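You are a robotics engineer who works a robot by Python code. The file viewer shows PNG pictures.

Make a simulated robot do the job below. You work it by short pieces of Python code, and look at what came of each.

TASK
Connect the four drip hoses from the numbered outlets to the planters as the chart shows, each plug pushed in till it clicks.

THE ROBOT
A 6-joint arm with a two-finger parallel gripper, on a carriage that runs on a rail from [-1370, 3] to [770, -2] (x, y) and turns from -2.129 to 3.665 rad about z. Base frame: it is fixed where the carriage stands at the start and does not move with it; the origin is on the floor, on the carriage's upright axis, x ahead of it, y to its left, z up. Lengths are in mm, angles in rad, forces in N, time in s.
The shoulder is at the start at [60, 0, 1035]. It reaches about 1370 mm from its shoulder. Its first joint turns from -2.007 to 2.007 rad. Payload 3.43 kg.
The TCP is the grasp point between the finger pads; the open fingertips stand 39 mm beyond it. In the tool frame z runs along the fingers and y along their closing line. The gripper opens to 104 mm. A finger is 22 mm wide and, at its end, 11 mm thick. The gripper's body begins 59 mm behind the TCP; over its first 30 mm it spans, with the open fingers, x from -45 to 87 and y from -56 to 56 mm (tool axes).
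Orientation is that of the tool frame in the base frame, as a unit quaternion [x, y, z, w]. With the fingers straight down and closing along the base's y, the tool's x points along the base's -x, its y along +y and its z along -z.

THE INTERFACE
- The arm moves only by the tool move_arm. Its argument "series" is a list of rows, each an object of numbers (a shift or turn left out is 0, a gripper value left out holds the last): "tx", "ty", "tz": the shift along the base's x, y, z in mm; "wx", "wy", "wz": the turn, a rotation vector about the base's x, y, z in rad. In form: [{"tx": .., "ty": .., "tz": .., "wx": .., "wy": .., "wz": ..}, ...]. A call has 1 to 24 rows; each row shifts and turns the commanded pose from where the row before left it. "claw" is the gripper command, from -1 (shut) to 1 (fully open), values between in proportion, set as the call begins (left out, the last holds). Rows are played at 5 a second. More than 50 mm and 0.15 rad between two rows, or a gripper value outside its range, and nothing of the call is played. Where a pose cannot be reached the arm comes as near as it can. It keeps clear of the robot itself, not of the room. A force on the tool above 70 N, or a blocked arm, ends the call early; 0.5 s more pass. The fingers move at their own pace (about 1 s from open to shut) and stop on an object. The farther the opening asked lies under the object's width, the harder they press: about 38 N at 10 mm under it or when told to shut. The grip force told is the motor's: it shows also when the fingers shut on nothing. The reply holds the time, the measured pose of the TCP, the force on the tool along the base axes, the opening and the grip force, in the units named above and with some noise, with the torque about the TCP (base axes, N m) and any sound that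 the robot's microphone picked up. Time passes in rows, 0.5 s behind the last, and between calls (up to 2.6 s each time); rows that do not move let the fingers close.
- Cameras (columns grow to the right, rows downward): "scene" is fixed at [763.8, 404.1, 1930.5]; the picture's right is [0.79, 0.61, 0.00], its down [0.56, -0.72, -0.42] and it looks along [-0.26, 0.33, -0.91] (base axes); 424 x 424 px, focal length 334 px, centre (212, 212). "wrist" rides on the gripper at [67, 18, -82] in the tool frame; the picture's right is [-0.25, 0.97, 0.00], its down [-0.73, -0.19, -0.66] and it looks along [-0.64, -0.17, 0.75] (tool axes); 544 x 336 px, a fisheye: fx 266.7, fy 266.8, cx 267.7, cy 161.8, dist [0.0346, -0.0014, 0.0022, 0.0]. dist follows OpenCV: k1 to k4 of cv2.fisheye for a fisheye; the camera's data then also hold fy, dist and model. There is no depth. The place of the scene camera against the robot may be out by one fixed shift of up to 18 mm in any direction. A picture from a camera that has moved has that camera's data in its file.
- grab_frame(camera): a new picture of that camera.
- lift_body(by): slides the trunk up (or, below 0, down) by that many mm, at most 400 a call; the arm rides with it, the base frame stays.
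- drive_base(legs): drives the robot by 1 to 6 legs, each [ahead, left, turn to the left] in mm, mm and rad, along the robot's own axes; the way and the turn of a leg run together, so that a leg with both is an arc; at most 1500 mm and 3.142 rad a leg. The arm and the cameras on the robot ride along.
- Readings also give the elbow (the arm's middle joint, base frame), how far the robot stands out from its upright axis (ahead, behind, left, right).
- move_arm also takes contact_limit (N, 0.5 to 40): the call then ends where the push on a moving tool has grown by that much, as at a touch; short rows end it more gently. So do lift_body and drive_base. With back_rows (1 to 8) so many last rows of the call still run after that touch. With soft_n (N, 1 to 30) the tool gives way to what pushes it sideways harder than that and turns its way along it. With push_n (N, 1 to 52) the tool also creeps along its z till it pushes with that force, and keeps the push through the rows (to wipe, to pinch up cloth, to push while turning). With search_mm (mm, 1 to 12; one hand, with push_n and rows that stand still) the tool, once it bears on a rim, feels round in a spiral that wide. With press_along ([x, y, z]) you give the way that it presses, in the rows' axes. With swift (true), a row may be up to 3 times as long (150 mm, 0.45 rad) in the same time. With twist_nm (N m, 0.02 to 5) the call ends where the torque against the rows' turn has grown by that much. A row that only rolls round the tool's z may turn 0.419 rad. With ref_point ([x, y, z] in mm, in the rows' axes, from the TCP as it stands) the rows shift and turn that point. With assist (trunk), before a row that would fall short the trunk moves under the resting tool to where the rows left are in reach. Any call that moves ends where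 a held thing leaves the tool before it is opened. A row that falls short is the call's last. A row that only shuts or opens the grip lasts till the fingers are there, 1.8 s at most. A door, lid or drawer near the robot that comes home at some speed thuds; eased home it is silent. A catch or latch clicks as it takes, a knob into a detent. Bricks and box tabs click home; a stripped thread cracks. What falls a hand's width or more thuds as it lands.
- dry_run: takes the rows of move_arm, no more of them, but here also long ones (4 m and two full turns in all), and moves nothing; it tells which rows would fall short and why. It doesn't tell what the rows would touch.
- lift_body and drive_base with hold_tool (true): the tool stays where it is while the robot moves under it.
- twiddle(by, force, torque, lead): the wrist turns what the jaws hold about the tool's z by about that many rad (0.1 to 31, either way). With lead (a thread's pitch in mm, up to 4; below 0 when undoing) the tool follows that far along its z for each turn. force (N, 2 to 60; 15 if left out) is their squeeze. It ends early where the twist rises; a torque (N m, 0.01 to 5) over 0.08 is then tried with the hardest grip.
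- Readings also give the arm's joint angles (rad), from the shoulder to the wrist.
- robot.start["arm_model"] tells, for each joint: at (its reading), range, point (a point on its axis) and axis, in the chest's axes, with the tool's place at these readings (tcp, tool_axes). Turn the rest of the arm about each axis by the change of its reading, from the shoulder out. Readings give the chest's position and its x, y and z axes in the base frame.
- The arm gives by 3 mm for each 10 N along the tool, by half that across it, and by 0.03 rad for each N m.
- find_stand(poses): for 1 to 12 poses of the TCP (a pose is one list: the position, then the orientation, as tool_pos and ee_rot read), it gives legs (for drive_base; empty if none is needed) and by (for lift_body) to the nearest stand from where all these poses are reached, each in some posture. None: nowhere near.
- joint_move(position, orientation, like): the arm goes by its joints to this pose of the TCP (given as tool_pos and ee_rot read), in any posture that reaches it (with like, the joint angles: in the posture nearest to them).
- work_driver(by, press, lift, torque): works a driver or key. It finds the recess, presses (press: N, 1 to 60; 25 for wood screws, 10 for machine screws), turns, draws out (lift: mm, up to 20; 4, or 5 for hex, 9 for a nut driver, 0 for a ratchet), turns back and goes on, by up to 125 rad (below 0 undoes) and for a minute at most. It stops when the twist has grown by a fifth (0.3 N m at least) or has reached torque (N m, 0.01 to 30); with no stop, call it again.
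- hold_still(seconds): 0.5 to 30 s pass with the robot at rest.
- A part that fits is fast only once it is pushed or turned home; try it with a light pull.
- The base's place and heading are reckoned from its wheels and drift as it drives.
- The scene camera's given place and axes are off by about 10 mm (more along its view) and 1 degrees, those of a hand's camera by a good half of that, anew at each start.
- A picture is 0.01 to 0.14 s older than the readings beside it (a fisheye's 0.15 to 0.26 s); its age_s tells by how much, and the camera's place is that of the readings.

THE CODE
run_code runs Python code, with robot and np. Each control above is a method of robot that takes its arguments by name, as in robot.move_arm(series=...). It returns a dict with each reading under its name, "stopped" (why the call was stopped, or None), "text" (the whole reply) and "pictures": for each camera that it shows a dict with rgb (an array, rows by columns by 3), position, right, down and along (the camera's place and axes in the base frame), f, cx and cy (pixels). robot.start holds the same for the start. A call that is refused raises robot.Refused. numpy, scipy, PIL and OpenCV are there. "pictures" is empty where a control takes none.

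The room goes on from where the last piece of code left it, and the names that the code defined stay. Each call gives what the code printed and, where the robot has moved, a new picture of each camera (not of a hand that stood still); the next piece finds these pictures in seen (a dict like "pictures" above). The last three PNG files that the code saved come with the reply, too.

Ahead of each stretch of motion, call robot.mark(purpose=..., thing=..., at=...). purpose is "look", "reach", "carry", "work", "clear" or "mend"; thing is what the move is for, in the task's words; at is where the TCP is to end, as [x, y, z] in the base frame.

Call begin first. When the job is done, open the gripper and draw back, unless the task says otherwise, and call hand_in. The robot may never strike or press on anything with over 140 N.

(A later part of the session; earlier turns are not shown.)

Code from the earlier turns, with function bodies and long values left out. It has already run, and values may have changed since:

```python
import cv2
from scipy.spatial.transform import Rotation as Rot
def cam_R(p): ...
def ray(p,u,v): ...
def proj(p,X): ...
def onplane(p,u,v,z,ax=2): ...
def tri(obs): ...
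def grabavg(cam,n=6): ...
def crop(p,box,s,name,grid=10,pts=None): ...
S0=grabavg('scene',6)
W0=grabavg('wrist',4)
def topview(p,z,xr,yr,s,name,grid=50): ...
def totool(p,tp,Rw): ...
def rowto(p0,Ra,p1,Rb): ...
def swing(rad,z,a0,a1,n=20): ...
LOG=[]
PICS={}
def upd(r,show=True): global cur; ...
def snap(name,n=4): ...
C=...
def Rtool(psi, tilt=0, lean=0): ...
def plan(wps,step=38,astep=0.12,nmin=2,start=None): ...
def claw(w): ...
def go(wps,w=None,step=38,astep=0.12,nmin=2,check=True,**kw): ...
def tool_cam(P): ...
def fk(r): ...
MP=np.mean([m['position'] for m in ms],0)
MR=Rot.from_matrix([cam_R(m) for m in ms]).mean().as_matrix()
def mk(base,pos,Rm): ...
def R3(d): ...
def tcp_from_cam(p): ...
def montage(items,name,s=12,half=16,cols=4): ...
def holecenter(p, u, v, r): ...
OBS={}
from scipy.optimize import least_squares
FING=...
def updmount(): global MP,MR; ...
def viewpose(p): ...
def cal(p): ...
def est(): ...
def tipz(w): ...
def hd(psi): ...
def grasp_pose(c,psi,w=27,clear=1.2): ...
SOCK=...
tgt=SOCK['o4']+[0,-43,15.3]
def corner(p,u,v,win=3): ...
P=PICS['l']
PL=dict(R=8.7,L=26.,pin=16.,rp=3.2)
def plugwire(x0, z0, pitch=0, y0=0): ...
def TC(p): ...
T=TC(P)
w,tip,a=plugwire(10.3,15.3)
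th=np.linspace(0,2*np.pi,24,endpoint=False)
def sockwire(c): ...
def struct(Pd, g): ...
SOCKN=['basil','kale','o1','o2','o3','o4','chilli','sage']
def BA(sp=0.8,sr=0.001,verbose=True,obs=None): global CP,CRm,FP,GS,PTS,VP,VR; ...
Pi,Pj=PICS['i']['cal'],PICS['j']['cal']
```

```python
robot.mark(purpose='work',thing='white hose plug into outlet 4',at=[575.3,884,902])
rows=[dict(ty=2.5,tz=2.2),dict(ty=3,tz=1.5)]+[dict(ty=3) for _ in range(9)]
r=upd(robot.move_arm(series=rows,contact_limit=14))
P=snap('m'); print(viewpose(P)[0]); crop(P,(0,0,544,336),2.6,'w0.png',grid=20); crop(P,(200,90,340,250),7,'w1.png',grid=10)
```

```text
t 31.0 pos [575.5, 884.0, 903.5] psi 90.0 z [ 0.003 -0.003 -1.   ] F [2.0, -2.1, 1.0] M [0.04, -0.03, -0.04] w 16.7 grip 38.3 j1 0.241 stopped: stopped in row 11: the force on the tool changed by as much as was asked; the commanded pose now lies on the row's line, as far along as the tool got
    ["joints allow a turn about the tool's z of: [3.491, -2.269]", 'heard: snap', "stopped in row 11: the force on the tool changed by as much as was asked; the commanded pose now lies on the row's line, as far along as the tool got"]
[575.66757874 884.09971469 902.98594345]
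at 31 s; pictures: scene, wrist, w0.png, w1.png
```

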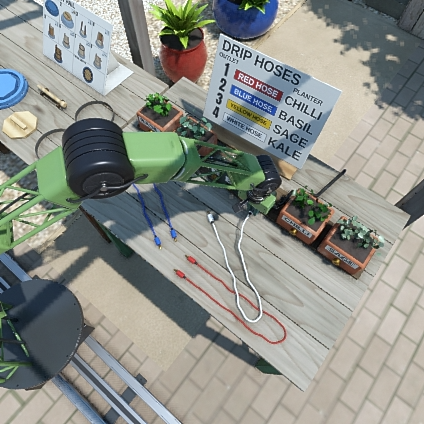

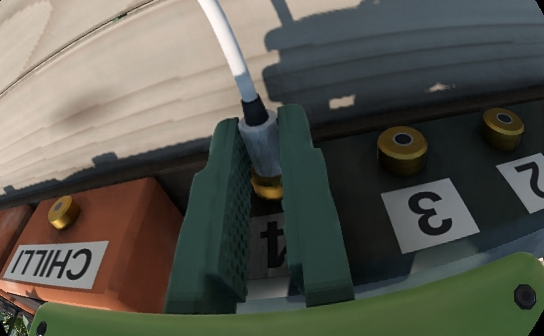

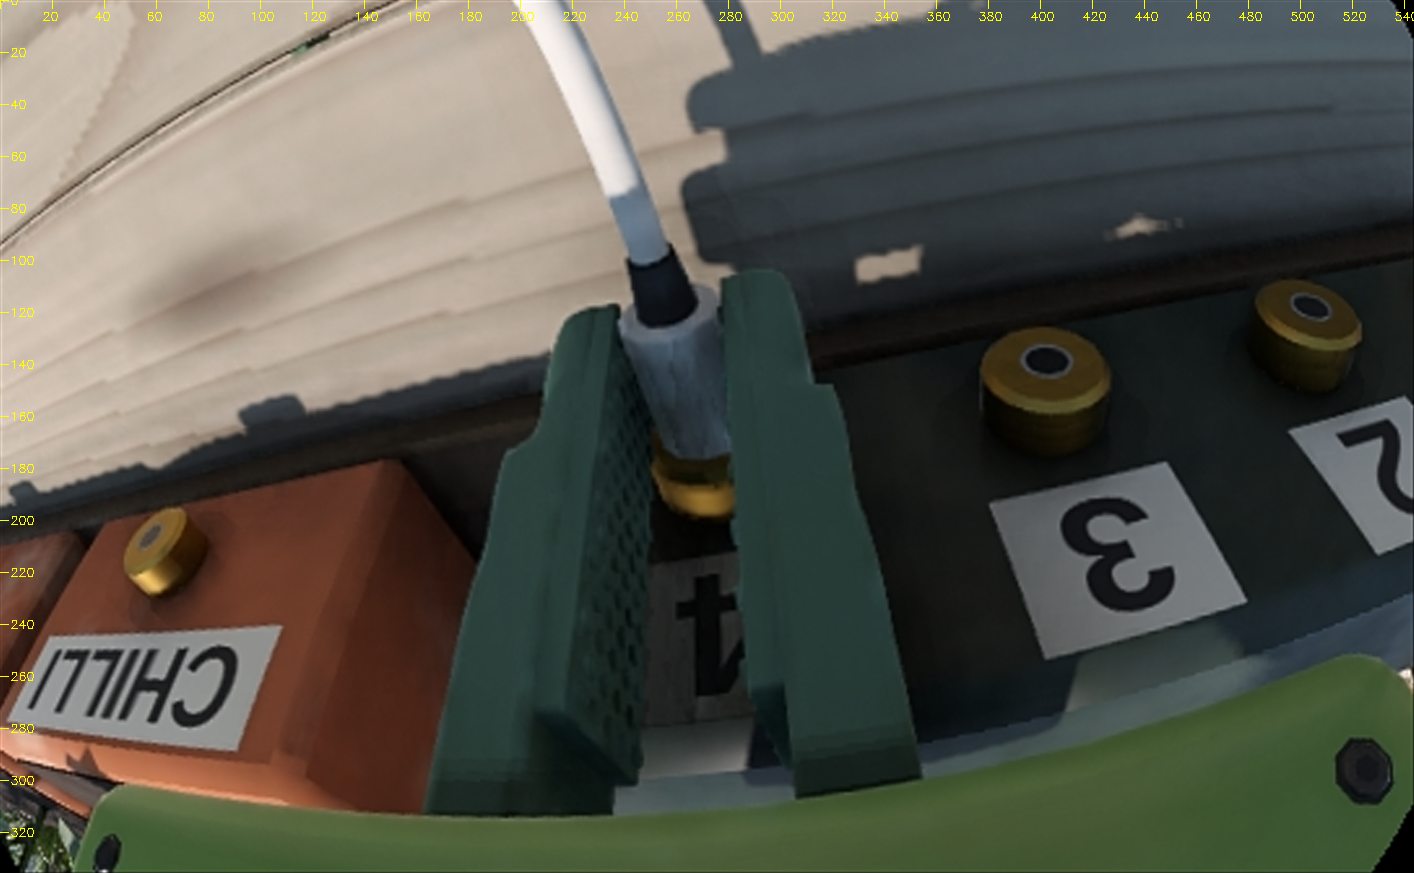

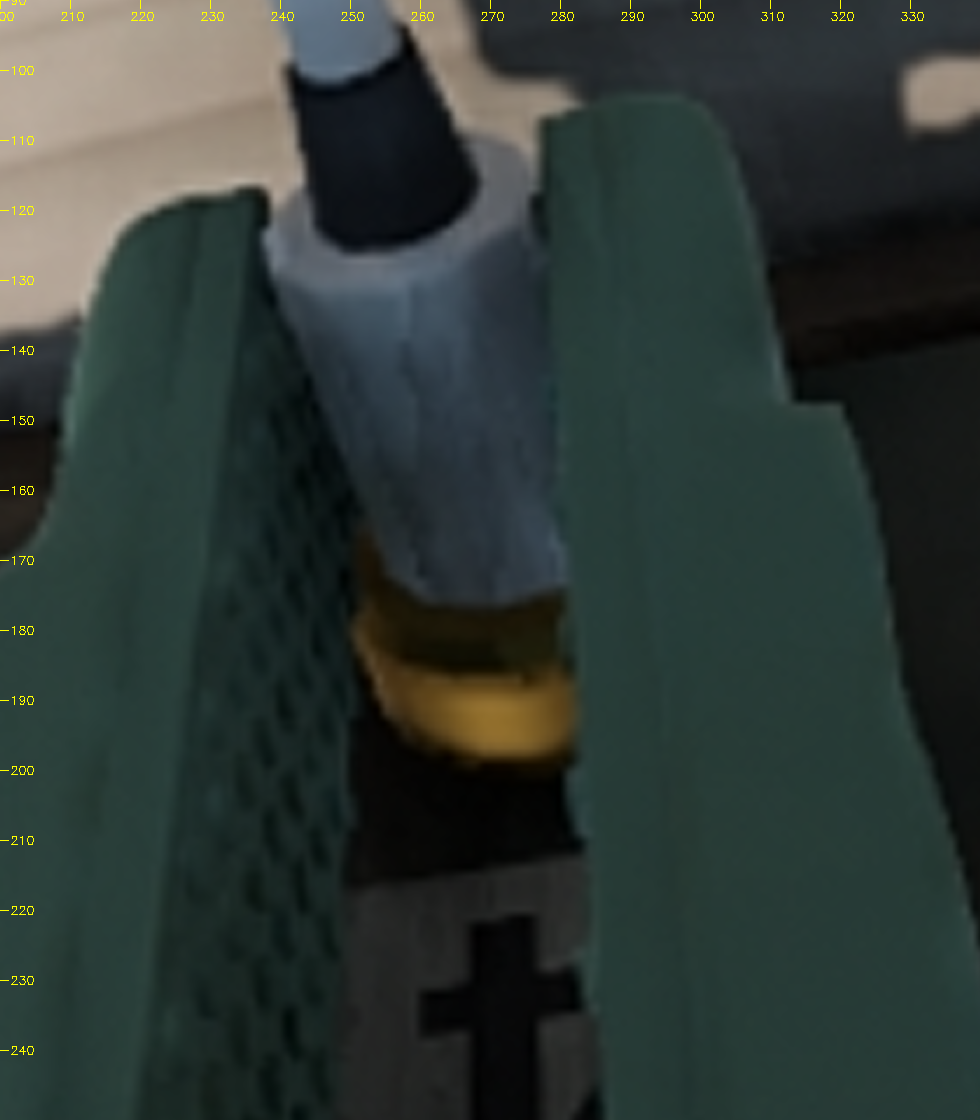

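```python
r=upd(robot.move_arm(series=[dict(ty=-0.5),dict(ty=-0.5),dict(ty=0),dict(ty=0)],contact_limit=7))
P=snap('n'); print(viewpose(P)[0]); crop(P,(200,90,340,250),7,'w1.png',grid=10)
```

```text
t 32.0 pos [575.6, 884.0, 903.5] psi 90.0 z [ 0.003 -0.003 -1.   ] F [0.8, -0.5, -0.5] M [0.0, -0.03, -0.04] w 16.7 grip 38.3 j1 0.241 stopped: None
    ['mean force: [0.74, -0.21, -0.44]', "joints allow a turn about the tool's z of: [3.491, -2.269]"]
[575.74397048 884.05305493 902.98352569]
at 32 s; pictures: scene, wrist, w1.png
```

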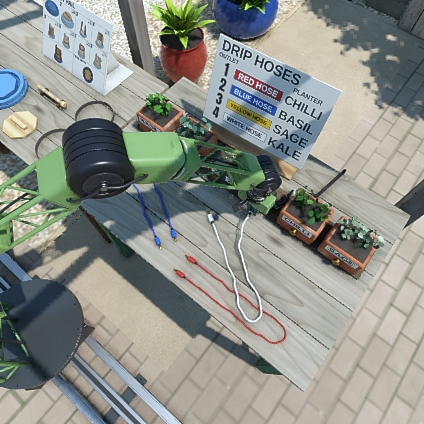

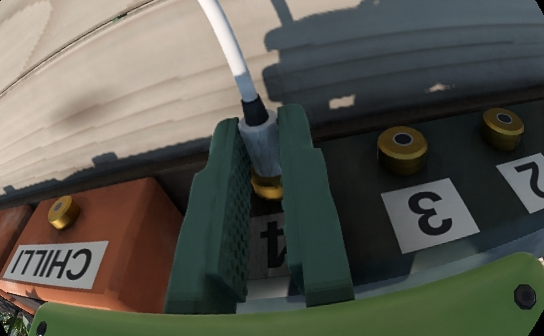

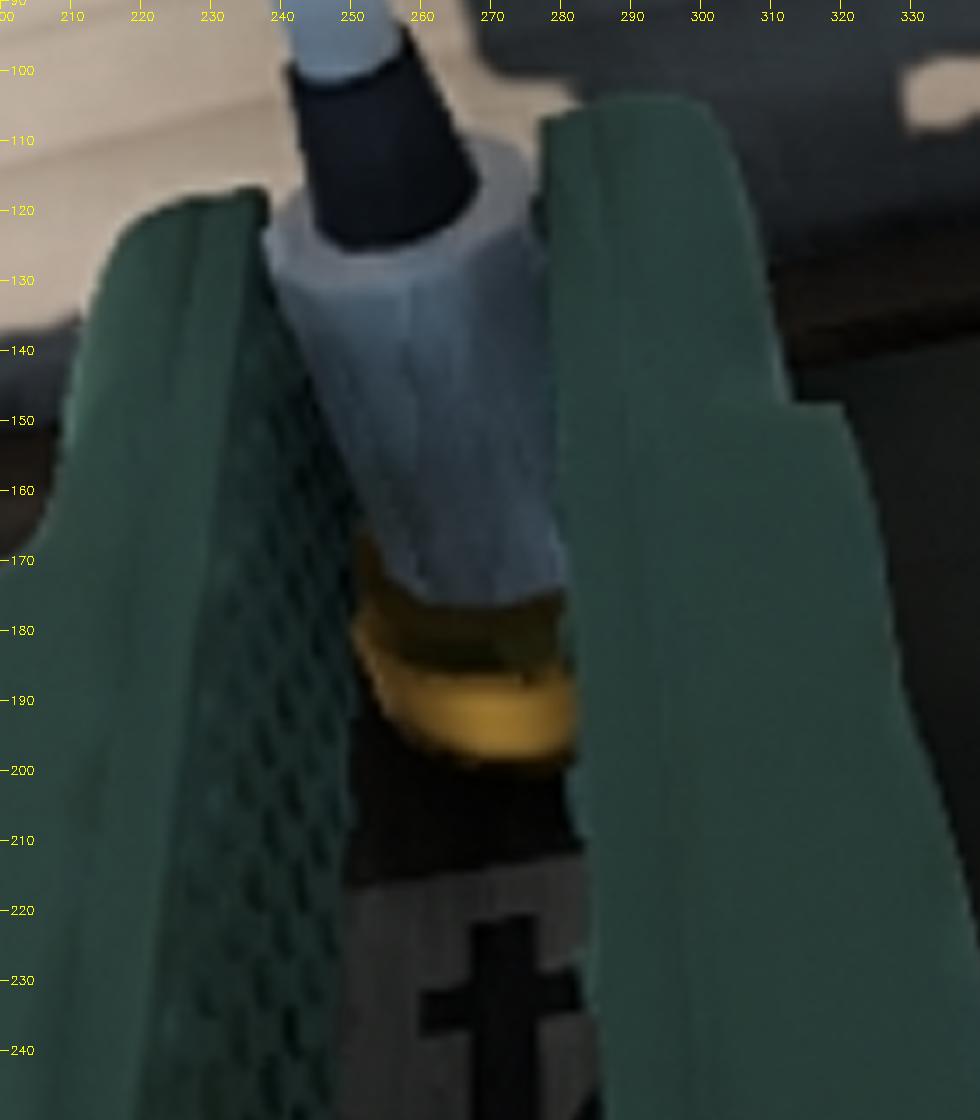

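```python
r=upd(robot.move_arm(series=[dict(ty=-0.6),dict(ty=-0.6),dict(ty=0),dict(ty=0)],contact_limit=4))
P=snap('n'); print(viewpose(P)[0]); 
print(np.abs(P['rgb'].astype(float)-PICS['m']['rgb']).mean(), holecenter(P,402.5,138.5,8),holecenter(PICS['m'],402.5,138.5,8))
```

```text
t 33.2 pos [575.6, 884.0, 903.5] psi 90.0 z [ 0.001 -0.001 -1.   ] F [0.4, -0.8, 0.3] M [0.01, -0.01, -0.02] w 16.7 grip 38.4 j1 0.241 stopped: stopped in row 3: the force on the tool changed by as much as was asked; the commanded pose now lies on the row's line, as far along as the tool got
    ["joints allow a turn about the tool's z of: [3.491, -2.269]", "stopped in row 3: the force on the tool changed by as much as was asked; the commanded pose now lies on the row's line, as far along as the tool got"]
[575.97769457 884.25858694 903.30526398]
2.406295591153128 (np.float64(402.40555802520987), np.float64(138.69764087031496)) (np.float64(402.44231354803156), np.float64(138.66814473266047))
at 33 s; pictures: scene, wrist
```

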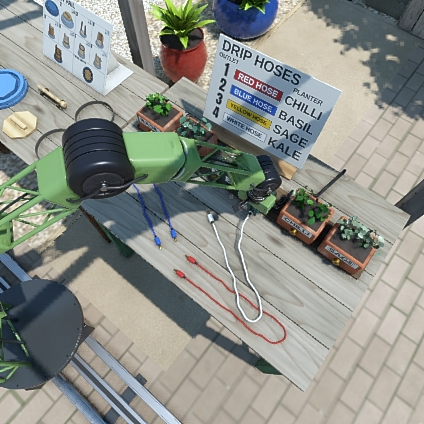

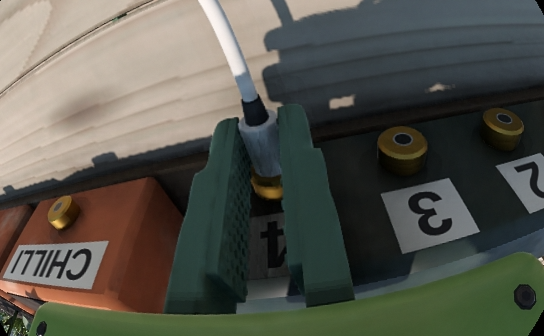

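```python
SP=[((208.6,213.3),(457.2,792.5,850.3)),((225.2,209.8),(492.9,841,850.3)),((149.7,133.3),(72.5,899.6,886)),((182,155.2),(237.5,899.3,886)),((213,178),(389.5,899,886)),((226.5,187.4),(451.5,899,886)),((240.7,197),(513.5,899,886)),((255,206.8),(575.5,899,886)),((292.7,232),(728.5,898.6,886))]
Pa=PICS['a']['cal']
for k in ['B1','B2','R1','R2']:
    X=onplane(Pa,*C[k][1],850.3); SP.append((C[k][0],X)); print(k,X.round(1))
def fs(x):
    c=mk(S0,S0['position']+x[:3],Rot.from_rotvec(x[3:]).as_matrix()@cam_R(S0))
    return np.r_[(proj(c,[b for a,b in SP])-[a for a,b in SP]).ravel()/0.5,x[:3]/12,x[3:]/0.02]
s=least_squares(fs,np.zeros(6)); print(s.x.round(3),np.round(s.fun[:-6]*0.5,1))
SCp=S0['position']+s.x[:3]; SCR=Rot.from_rotvec(s.x[3:]).as_matrix()@cam_R(S0)
def scene(n=3): return mk(grabavg('scene',n),SCp,SCR)
topview(scene(),850,(-150,1000),(480,950),1.3,'top.png')
```

```text
B1 [406.3 655.  850.3]
B2 [382.5 601.3 850.3]
R1 [512.1 625.1 850.3]
R2 [512.5 564.9 850.3]
[ 2.689e+00  7.666e+00 -2.970e+00 -2.000e-03 -6.000e-03  1.100e-02] [ 0.8  0.3  0.5 -0.2 -0.9  0.1 -0.7  0.6  0.2 -0.1  0.3 -0.1  0.1 -0.1
  0.3  0.1 -0.2  0.7  0.   0.   0.4  0.4 -0.1 -0.7 -0.8 -0.9]
at 33 s; pictures: top.png
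```

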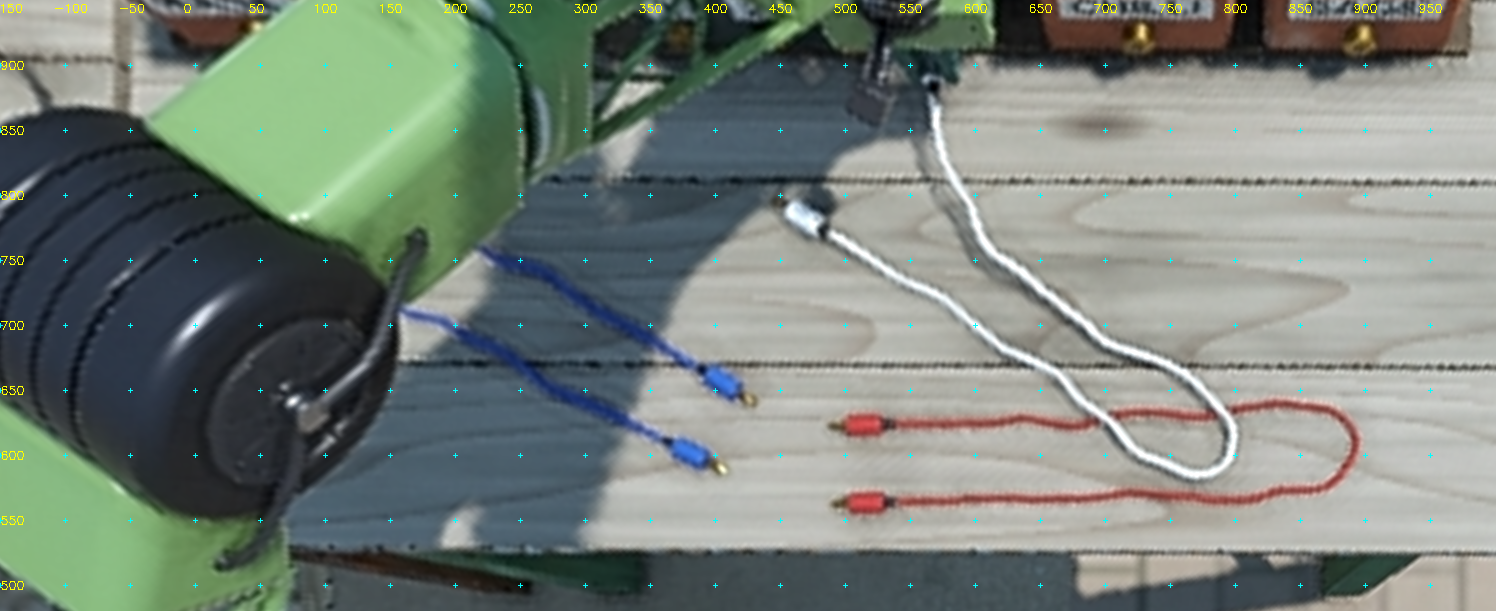

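```python
def release(w=28,up=38,back=6):
    p,R=est(); at=p+[0,-back,up]
    robot.mark(purpose='clear',thing='hose plug',at=[float(x) for x in at])
    rows=[dict(tx=0),dict(tz=up*0.2),dict(tz=up*0.4,ty=-back*0.3),dict(tz=up*0.4,ty=-back*0.7)]
    return upd(robot.move_arm(series=rows,claw=claw(w)))
def letgo_and_go(wps,thing,at,w=28,**kw):
    p,R=est()
    robot.mark(purpose='reach',thing=thing,at=[float(x) for x in at])
    rows=[dict(tx=0)]+plan([(p+[0,-2,30],R)]+wps,**kw)
    assert len(rows)<=24,len(rows)
    t=robot.dry_run(series=rows)['text']
    if 'every row' not in t: raise RuntimeError(t)
    return upd(robot.move_arm(series=rows,claw=claw(w)))
ZT=842.3
g=grasp_pose((468,783),146)
letgo_and_go([((530,830,945),Rtool(112)),(g+[0,0,45],Rtool(146))],'second white hose plug',g,w=28,step=26,astep=0.12)
P=snap('o'); crop(P,(0,0,544,336),2.6,'w0.png',grid=20)
topview(cal(P),850.5,(420,530),(735,835),10,'ta.png',grid=10)
```

```text
t 36.5 pos [467.5, 781.6, 912.1] psi 145.9 z [ 0.004  0.001 -1.   ] F [0.4, -0.5, 0.4] M [0.02, 0.02, 0.0] w 28.5 grip 0.0 j1 0.204 stopped: None
    ["joints allow a turn about the tool's z of: [4.538, -1.396]"]
at 36 s; pictures: scene, wrist, w0.png, ta.png
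```

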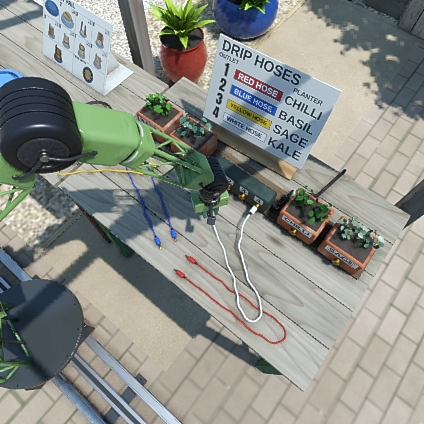

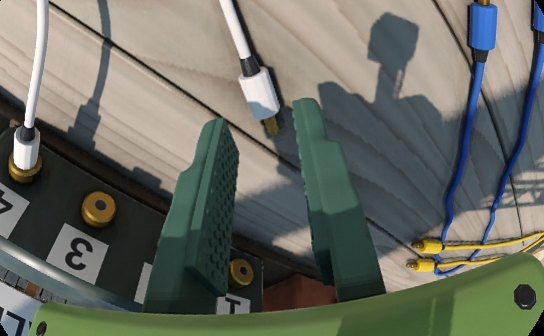

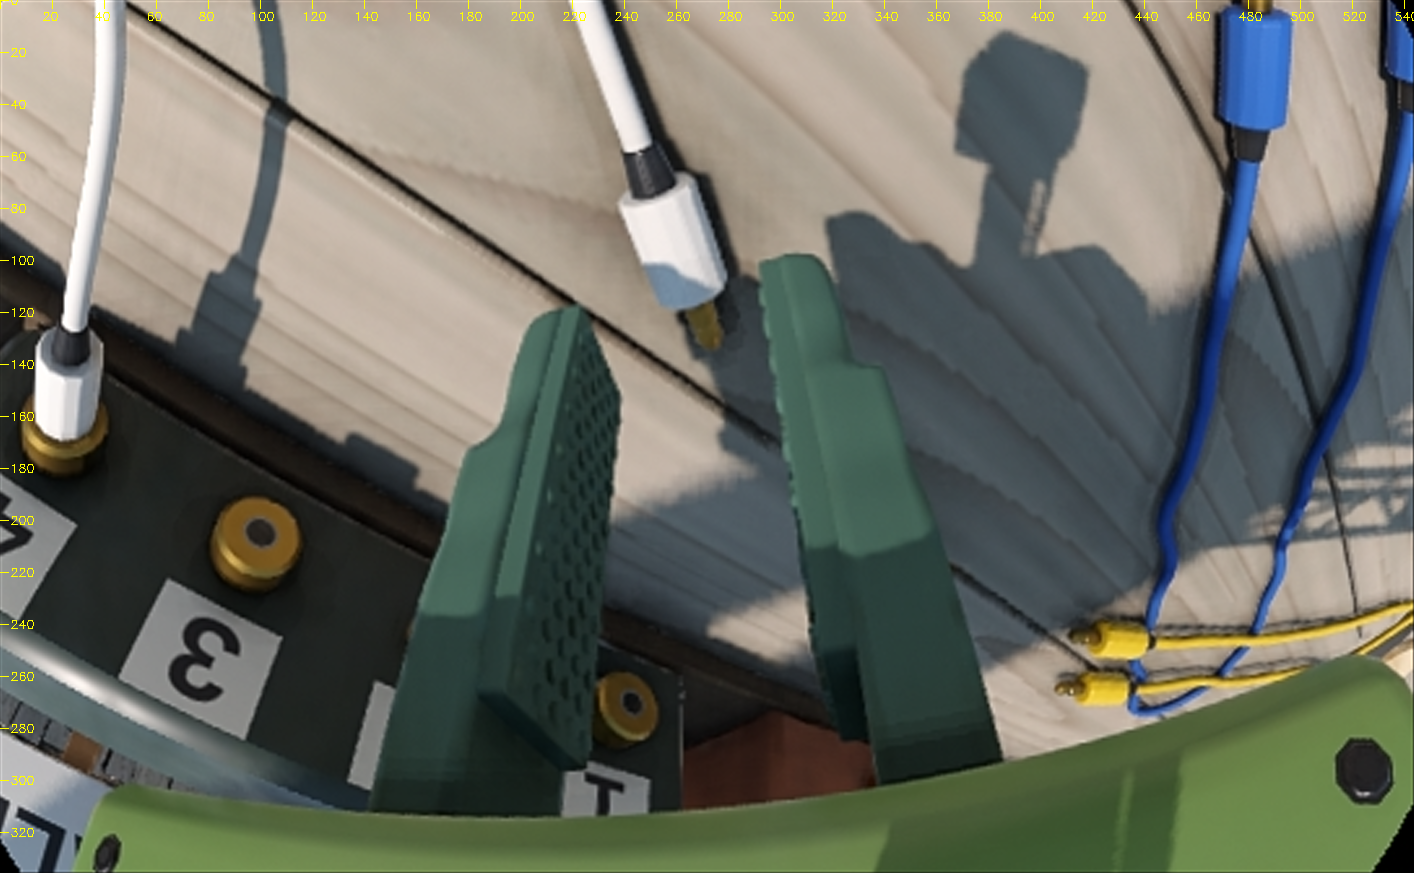

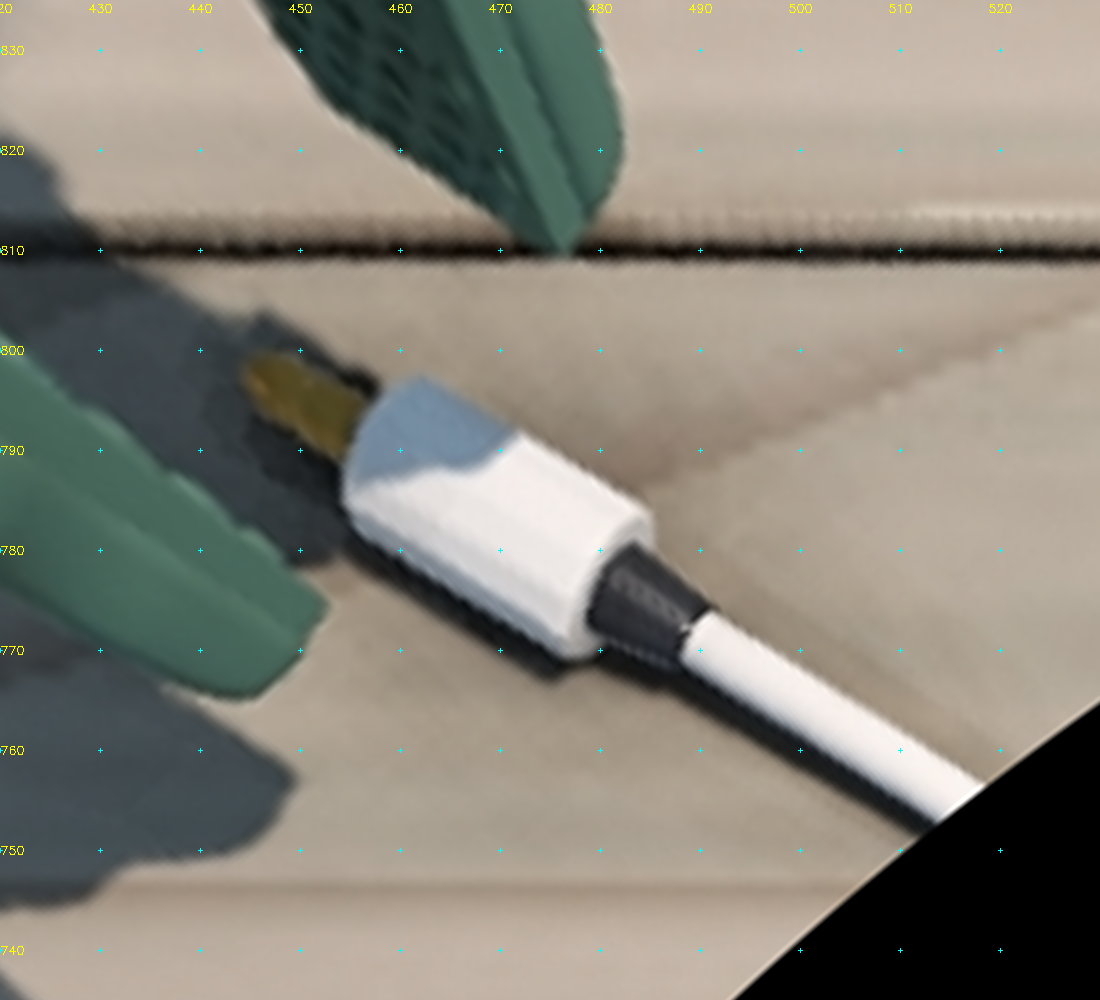

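```python
def landmarks():
    s,y0,zs,dy,zb,zt_,hw,pb,pt,dx,x1,dyp=GS; L={}
    for i in range(4):
        x=x1+dx*i; L['o%d'%(i+1)]=np.array([x,y0+s*(x-400),zs])
        for a,z in (('b',zb),('t',zt_)):
            for b,sg in (('p',1),('m',-1)): L['%d%s%s'%(i+1,a,b)]=np.array([x+sg*hw,y0+dy+s*(x-400),z])
    for n,c,x in (('basil','B',PTS['basil'][0]),('kale','K',PTS['kale'][0]),('chilli','C',PTS['chilli'][0]),('sage','S',PTS['sage'][0] if 'sage' in PTS else PTS['chilli'][0]+165)):
        L[n]=np.array([x,y0+s*(x-400),zs])
        for a,z in (('b',pb),('t',pt)):
            for b,sg in (('p',1),('m',-1)):
                k=c+a+b; L[k]=PTS[k] if k in PTS else np.array([x+sg*55.2,y0+dyp+s*(x-400),z])
    return L
def locate(name,use,show=True,sp=1.5,sr=0.002,off=(0,0,0)):
    P=PICS[name]; L=landmarks(); t,Rm=viewpose(P); t0=t.copy(); t=t+off; ob={}
    c0=mk(P,t+Rm@CP,Rm@CRm)
    for n in use:
        if isinstance(n,tuple): n,(u,v)=n
        else: u,v=proj(c0,L[n])[0]
        if n in SOCKN:
            r_=4.0*266.7/np.linalg.norm(L[n]-c0['position']); ob[n]=holecenter(P,u,v,r_*0.95)
        else: ob[n]=corner(P,u,v)
    def camx(x):
        R2=Rot.from_rotvec(x[3:]).as_matrix()@Rm; return mk(P,t+x[:3]+R2@CP,R2@CRm),R2
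    def f(x): return np.r_[(proj(camx(x)[0],[L[n] for n in ob])-list(ob.values())).ravel()/0.4,x[:3]/sp,x[3:]/sr]
    s=least_squares(f,np.zeros(6),loss='soft_l1',f_scale=2)
    P['cal'],R2=camx(s.x); P['T']=t+s.x[:3]; P['R']=R2; P['ob']=ob
    sd=np.sqrt(np.diag(np.linalg.inv(s.jac.T@s.jac)))
    print('TCP',P['T'].round(1),'vs readings',(P['T']-t0).round(1),'sd',sd[:3].round(2),'rot deg',np.degrees(s.x[3:]).round(2),'res',{n:tuple(np.round(s.fun[2*i:2*i+2]*0.4,1).tolist()) for i,n in enumerate(ob)})
    if show: montage([(P,*uv,n) for n,uv in ob.items()],'m.png',s=10,half=12,cols=6)
    return P['T']
T=locate('o',['o3','o1','3bp','3bm','3tp','3tm','4bm','2bp','2tp','1bm'])
P=PICS['o']; c0=cal(P)
def re(c0,c1,xy,z=850.5):
    uv=proj(c0,[xy[0],xy[1],z])[0]; return onplane(c1,*uv,z)
rear=re(c0,P['cal'],(481.5,776)); tip=re(c0,P['cal'],(444.5,798.8)); psi=np.degrees(np.arctan2(*(tip-rear)[[1,0]])); ctr=rear+13*hd(psi); print(ctr,psi,np.linalg.norm(tip-rear))
```

```text
TCP [468.2 780.6 911.7] vs readings [-0.  -0.4  0.3] sd [0.26 0.33 0.29] rot deg [-0.   -0.05  0.01] res {'o3': (0.0, -0.0), 'o1': (-0.0, -0.3), '3bp': (0.0, -0.2), '3bm': (0.4, 0.1), '3tp': (-0.1, -0.3), '3tm': (-0.0, 0.5), '4bm': (0.0, 0.2), '2bp': (-0.1, -0.4), '2tp': (-0.2, 0.5), '1bm': (-0.0, -0.2)}
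[470.39872682 782.55133125 850.5       ] 148.37910970807275 43.53410036081565
at 36 s; pictures: m.png
```

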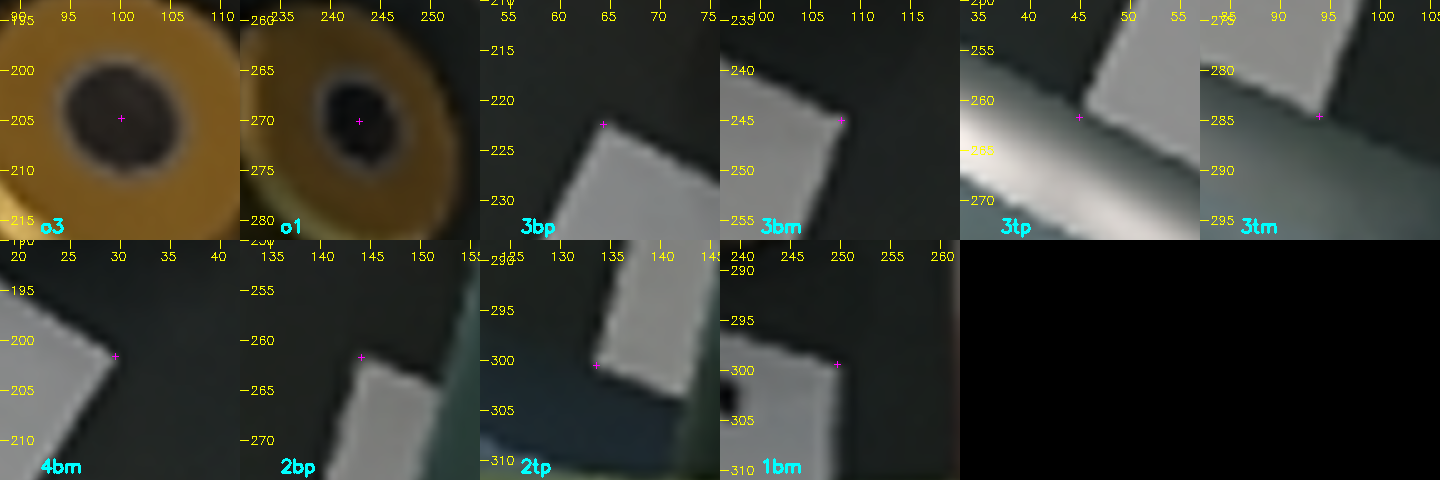

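```python
def goT(T,Rm,wps,w=None,step=22,astep=0.12,nmin=2,**kw):
    rows=plan(wps,step,astep,nmin,start=(np.array(T,float),Rot.from_matrix(Rm)))
    assert len(rows)<=24,len(rows)
    t=robot.dry_run(series=rows)['text']
    if 'every row' not in t: raise RuntimeError(t)
    if w is not None: kw['claw']=claw(w)
    return upd(robot.move_arm(series=rows,**kw))
def grip(): return upd(robot.move_arm(series=[dict(tx=0)],claw=-1))
g=np.r_[(ctr-2*hd(psi))[:2],867.0]
goT(P['T'],P['R'],[(g+[0,0,18],Rtool(psi)),(g,Rtool(psi))],step=16)
grip()
P=snap('p'); crop(P,(0,0,544,336),2.6,'w0.png',grid=20); crop(P,(200,60,340,220),7,'w1.png',grid=10)
```

```text
t 37.9 pos [471.6, 780.8, 868.0] psi 148.3 z [ 0.001 -0.004 -1.   ] F [0.3, -0.3, 0.3] M [-0.02, -0.02, 0.01] w 28.5 grip 0.0 j1 0.208 stopped: None
    ["joints allow a turn about the tool's z of: [4.538, -1.396]"]
t 38.6 pos [471.6, 780.8, 867.6] psi 148.3 z [ 0.001 -0.004 -1.   ] F [-0.3, -0.6, 0.5] M [-0.02, 0.02, -0.02] w 17.2 grip 38.2 j1 0.206 stopped: None
    ['mean force: [0.08, -0.25, -0.1]', "joints allow a turn about the tool's z of: [4.538, -1.396]"]
at 39 s; pictures: scene, wrist, w0.png, w1.png
```

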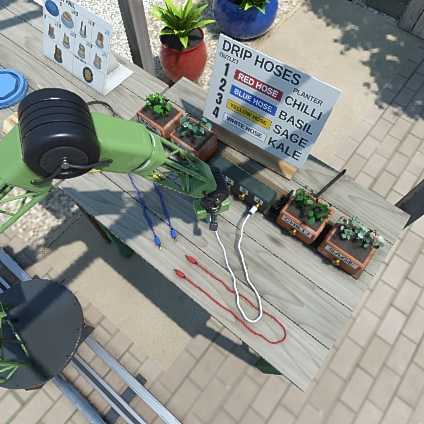

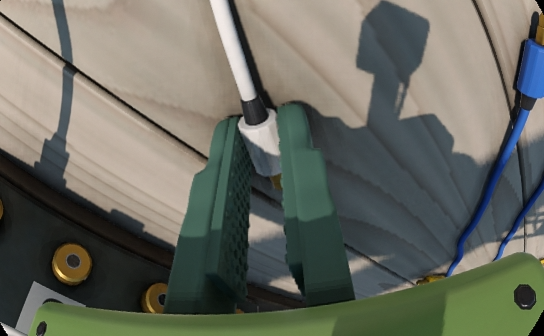

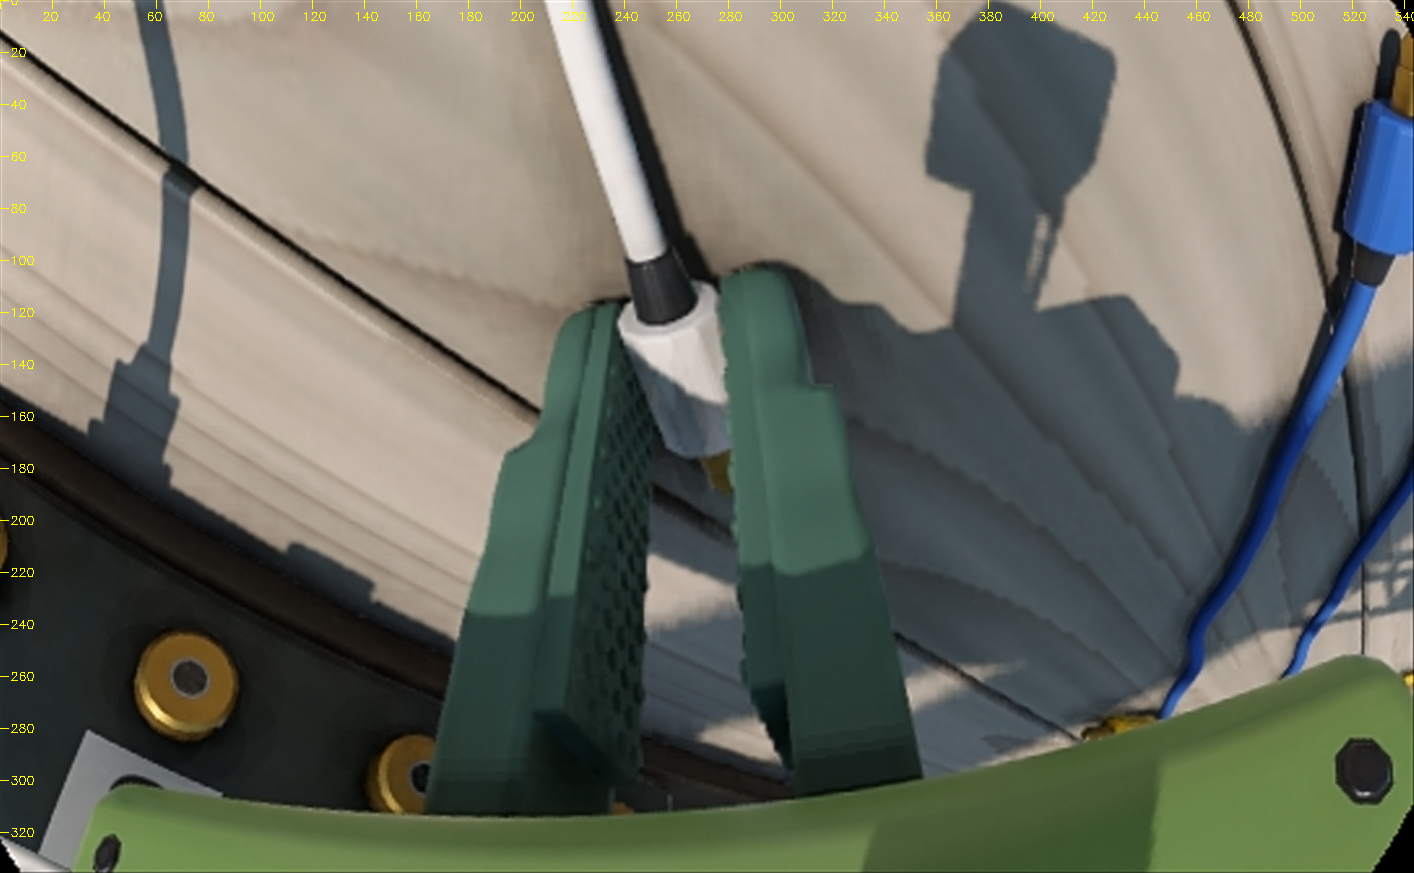

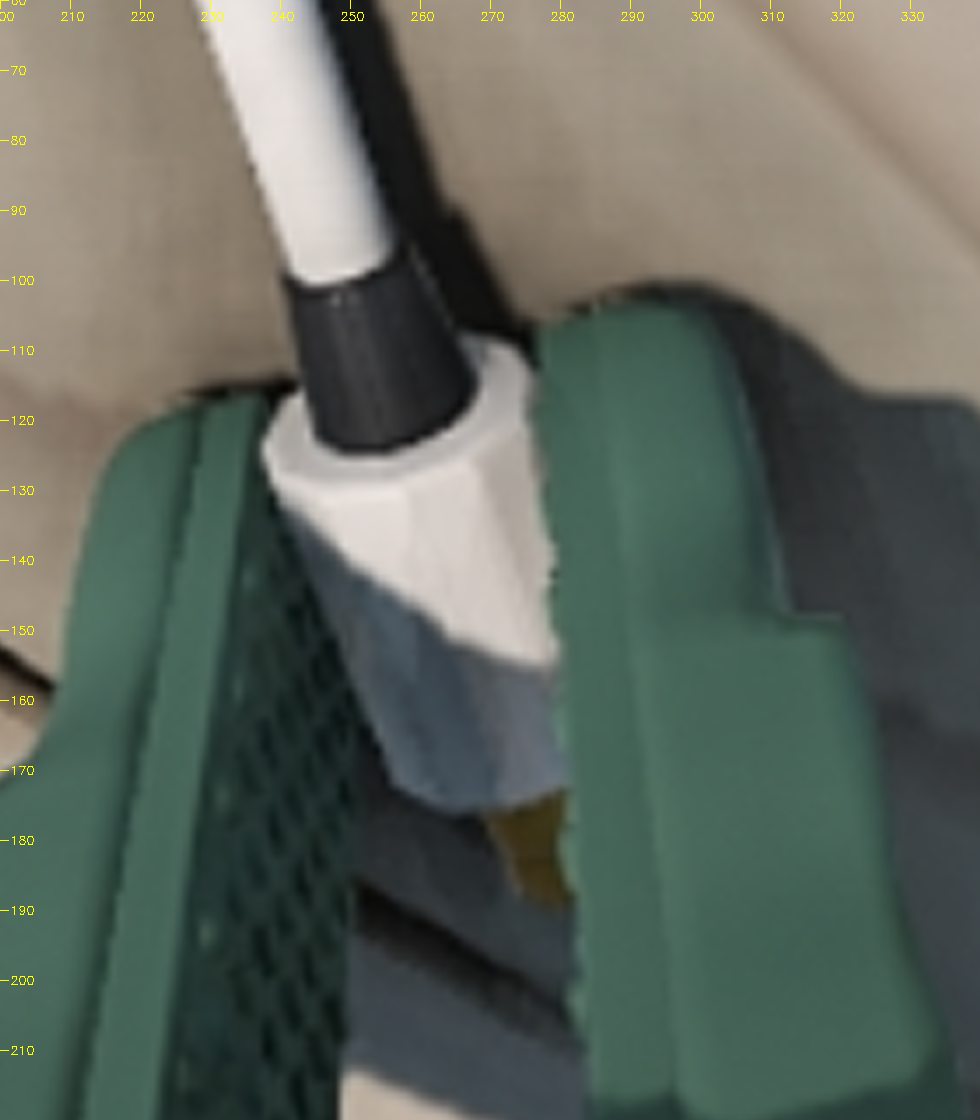

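```python
T=locate('p',['o3','3bp'],show=False); ZP=850.4
zt_plug=T[2]-ZP; print(zt_plug)
L=landmarks(); tgt=L['kale']+[0,-43.5,zt_plug]
robot.mark(purpose='carry',thing='white hose plug to kale planter',at=[float(x) for x in L['kale']+[0,-15,zt_plug]])
goT(P['T'],P['R'],[((440,788,905),Rtool(143)),((290,808,918),Rtool(108)),(tgt,Rtool(90))],step=30)
P=snap('q'); crop(P,(0,0,544,336),2.6,'w0.png',grid=20)
topview(scene(),850,(-150,1000),(480,950),1.3,'top.png')
```

```text
TCP [472.3 781.4 867.3] vs readings [ 0.8 -0.5 -0.1] sd [0.3  1.23 0.44] rot deg [ 0.    0.   -0.01] res {'o3': (0.1, -0.0), '3bp': (-0.1, 0.0)}
16.869093156492568
t 41.5 pos [237.6, 857.1, 903.8] psi 90.3 z [-0.006  0.011 -1.   ] F [0.8, -0.5, 0.3] M [0.01, 0.01, 0.02] w 17.2 grip 37.7 j1 -0.084 stopped: None
    ["joints allow a turn about the tool's z of: [3.142, -2.618]"]
at 42 s; pictures: scene, wrist, w0.png, top.png
```

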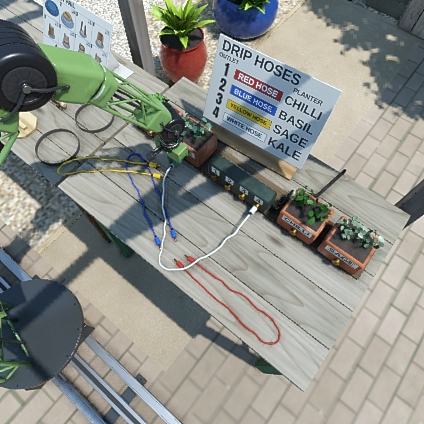

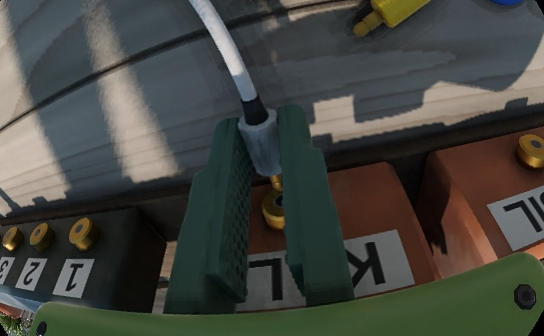

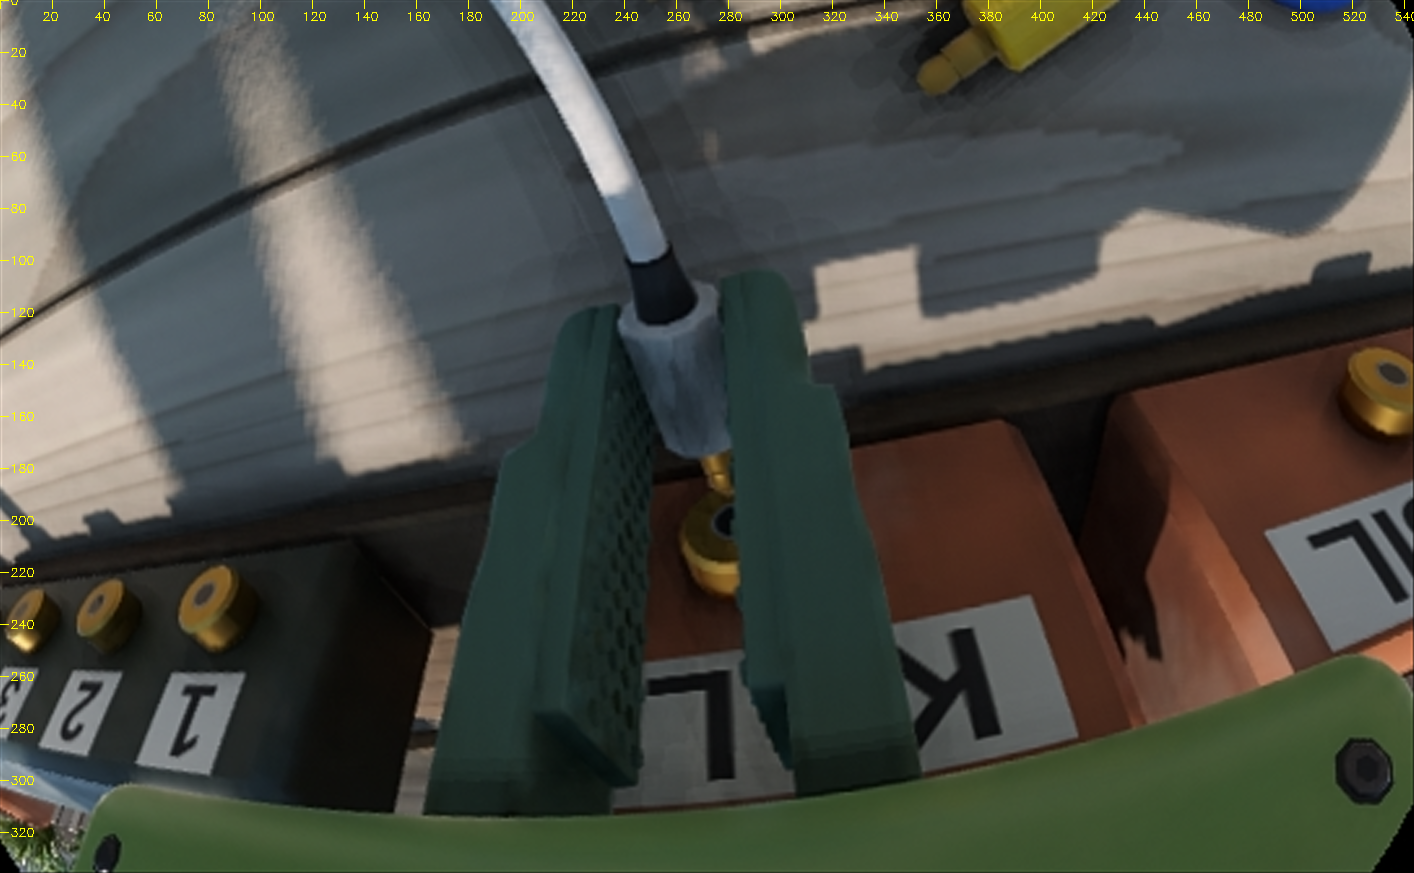

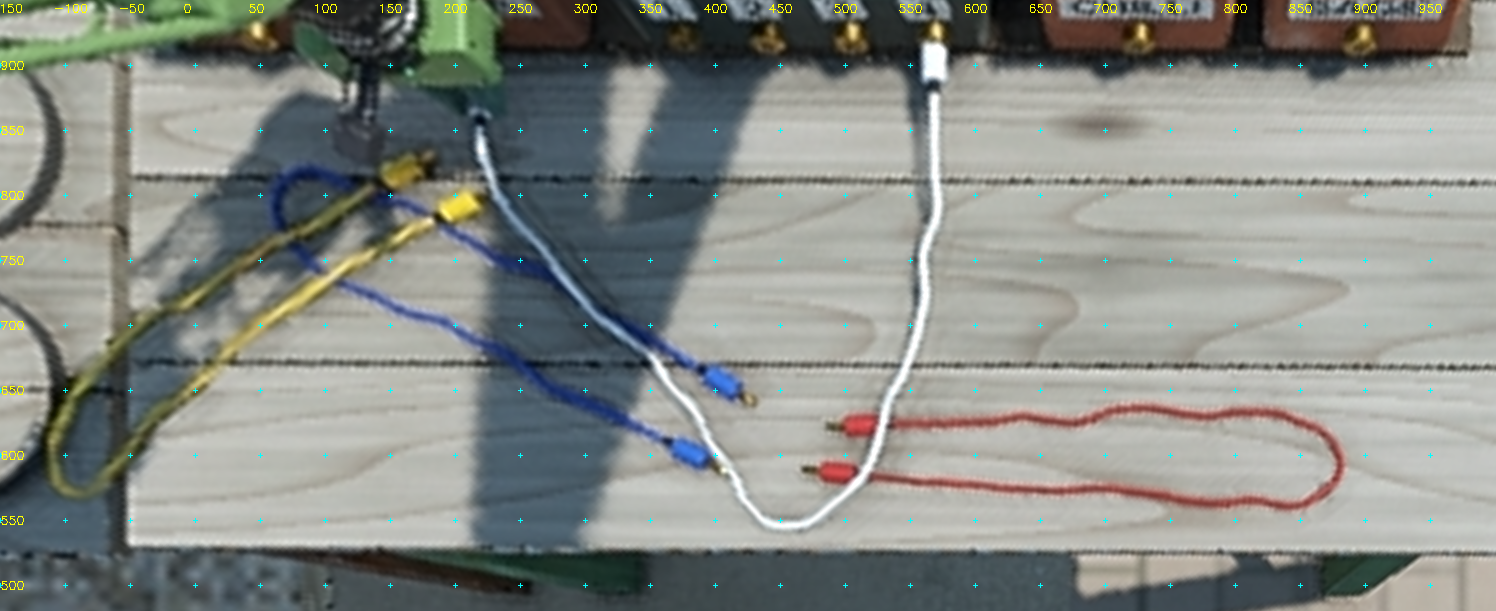

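```python
PL=dict(R=8.15,L=25.7,pin=17.,rp=3.2)
def aim(name,sock,zt_plug,pinuv=(277.6,185.0),x0=10.8):
    P=PICS[name]; L=landmarks(); S=L[sock]
    tipc=onplane(TC(P),*pinuv,zt_plug)           # centre of the pin's round end, tool frame
    tw=P['T']+P['R']@tipc; ax=P['R']@np.array([-1,0,0.])
    d=S-tw
    print('pin end tool',tipc.round(1),'world',tw.round(1),'to hole',d.round(1),'axis',ax.round(4))
    w,_,_=plugwire(x0,zt_plug)
    crop(P,(220,85,310,245),7,'w1.png',grid=10,pts=np.vstack([proj(TC(P),w),proj(P['cal'],sockwire(S))]))
    return d
T=locate('q',['Kbm','Ktm','Bbp','Btp','o1','o2','1bm','1bp','1tp','1tm','2bm','2tp'])
d=aim('q','kale',zt_plug)
```

```text
TCP [236.1 858.1 902.5] vs readings [-1.1  0.3 -0.8] sd [0.22 0.2  0.17] rot deg [ 0.06 -0.32 -0.04] res {'Kbm': (1.0, 0.6), 'Ktm': (0.0, -1.1), 'Bbp': (0.1, 0.3), 'Btp': (-1.0, -0.4), 'o1': (0.3, 0.0), 'o2': (2.1, 1.2), '1bm': (-0.4, -0.3), '1bp': (-0.4, -0.1), '1tp': (-0.3, 0.4), '1tm': (-0.7, 0.2), '2bm': (0.0, -0.4), '2tp': (0.1, -0.1)}
pin end tool [-29.2  -0.8  16.9] world [236.8 887.5 885.8] to hole [ 0.8 11.8  0.1] axis [-0.0046  1.      0.0087]
at 42 s; pictures: m.png, w1.png
```

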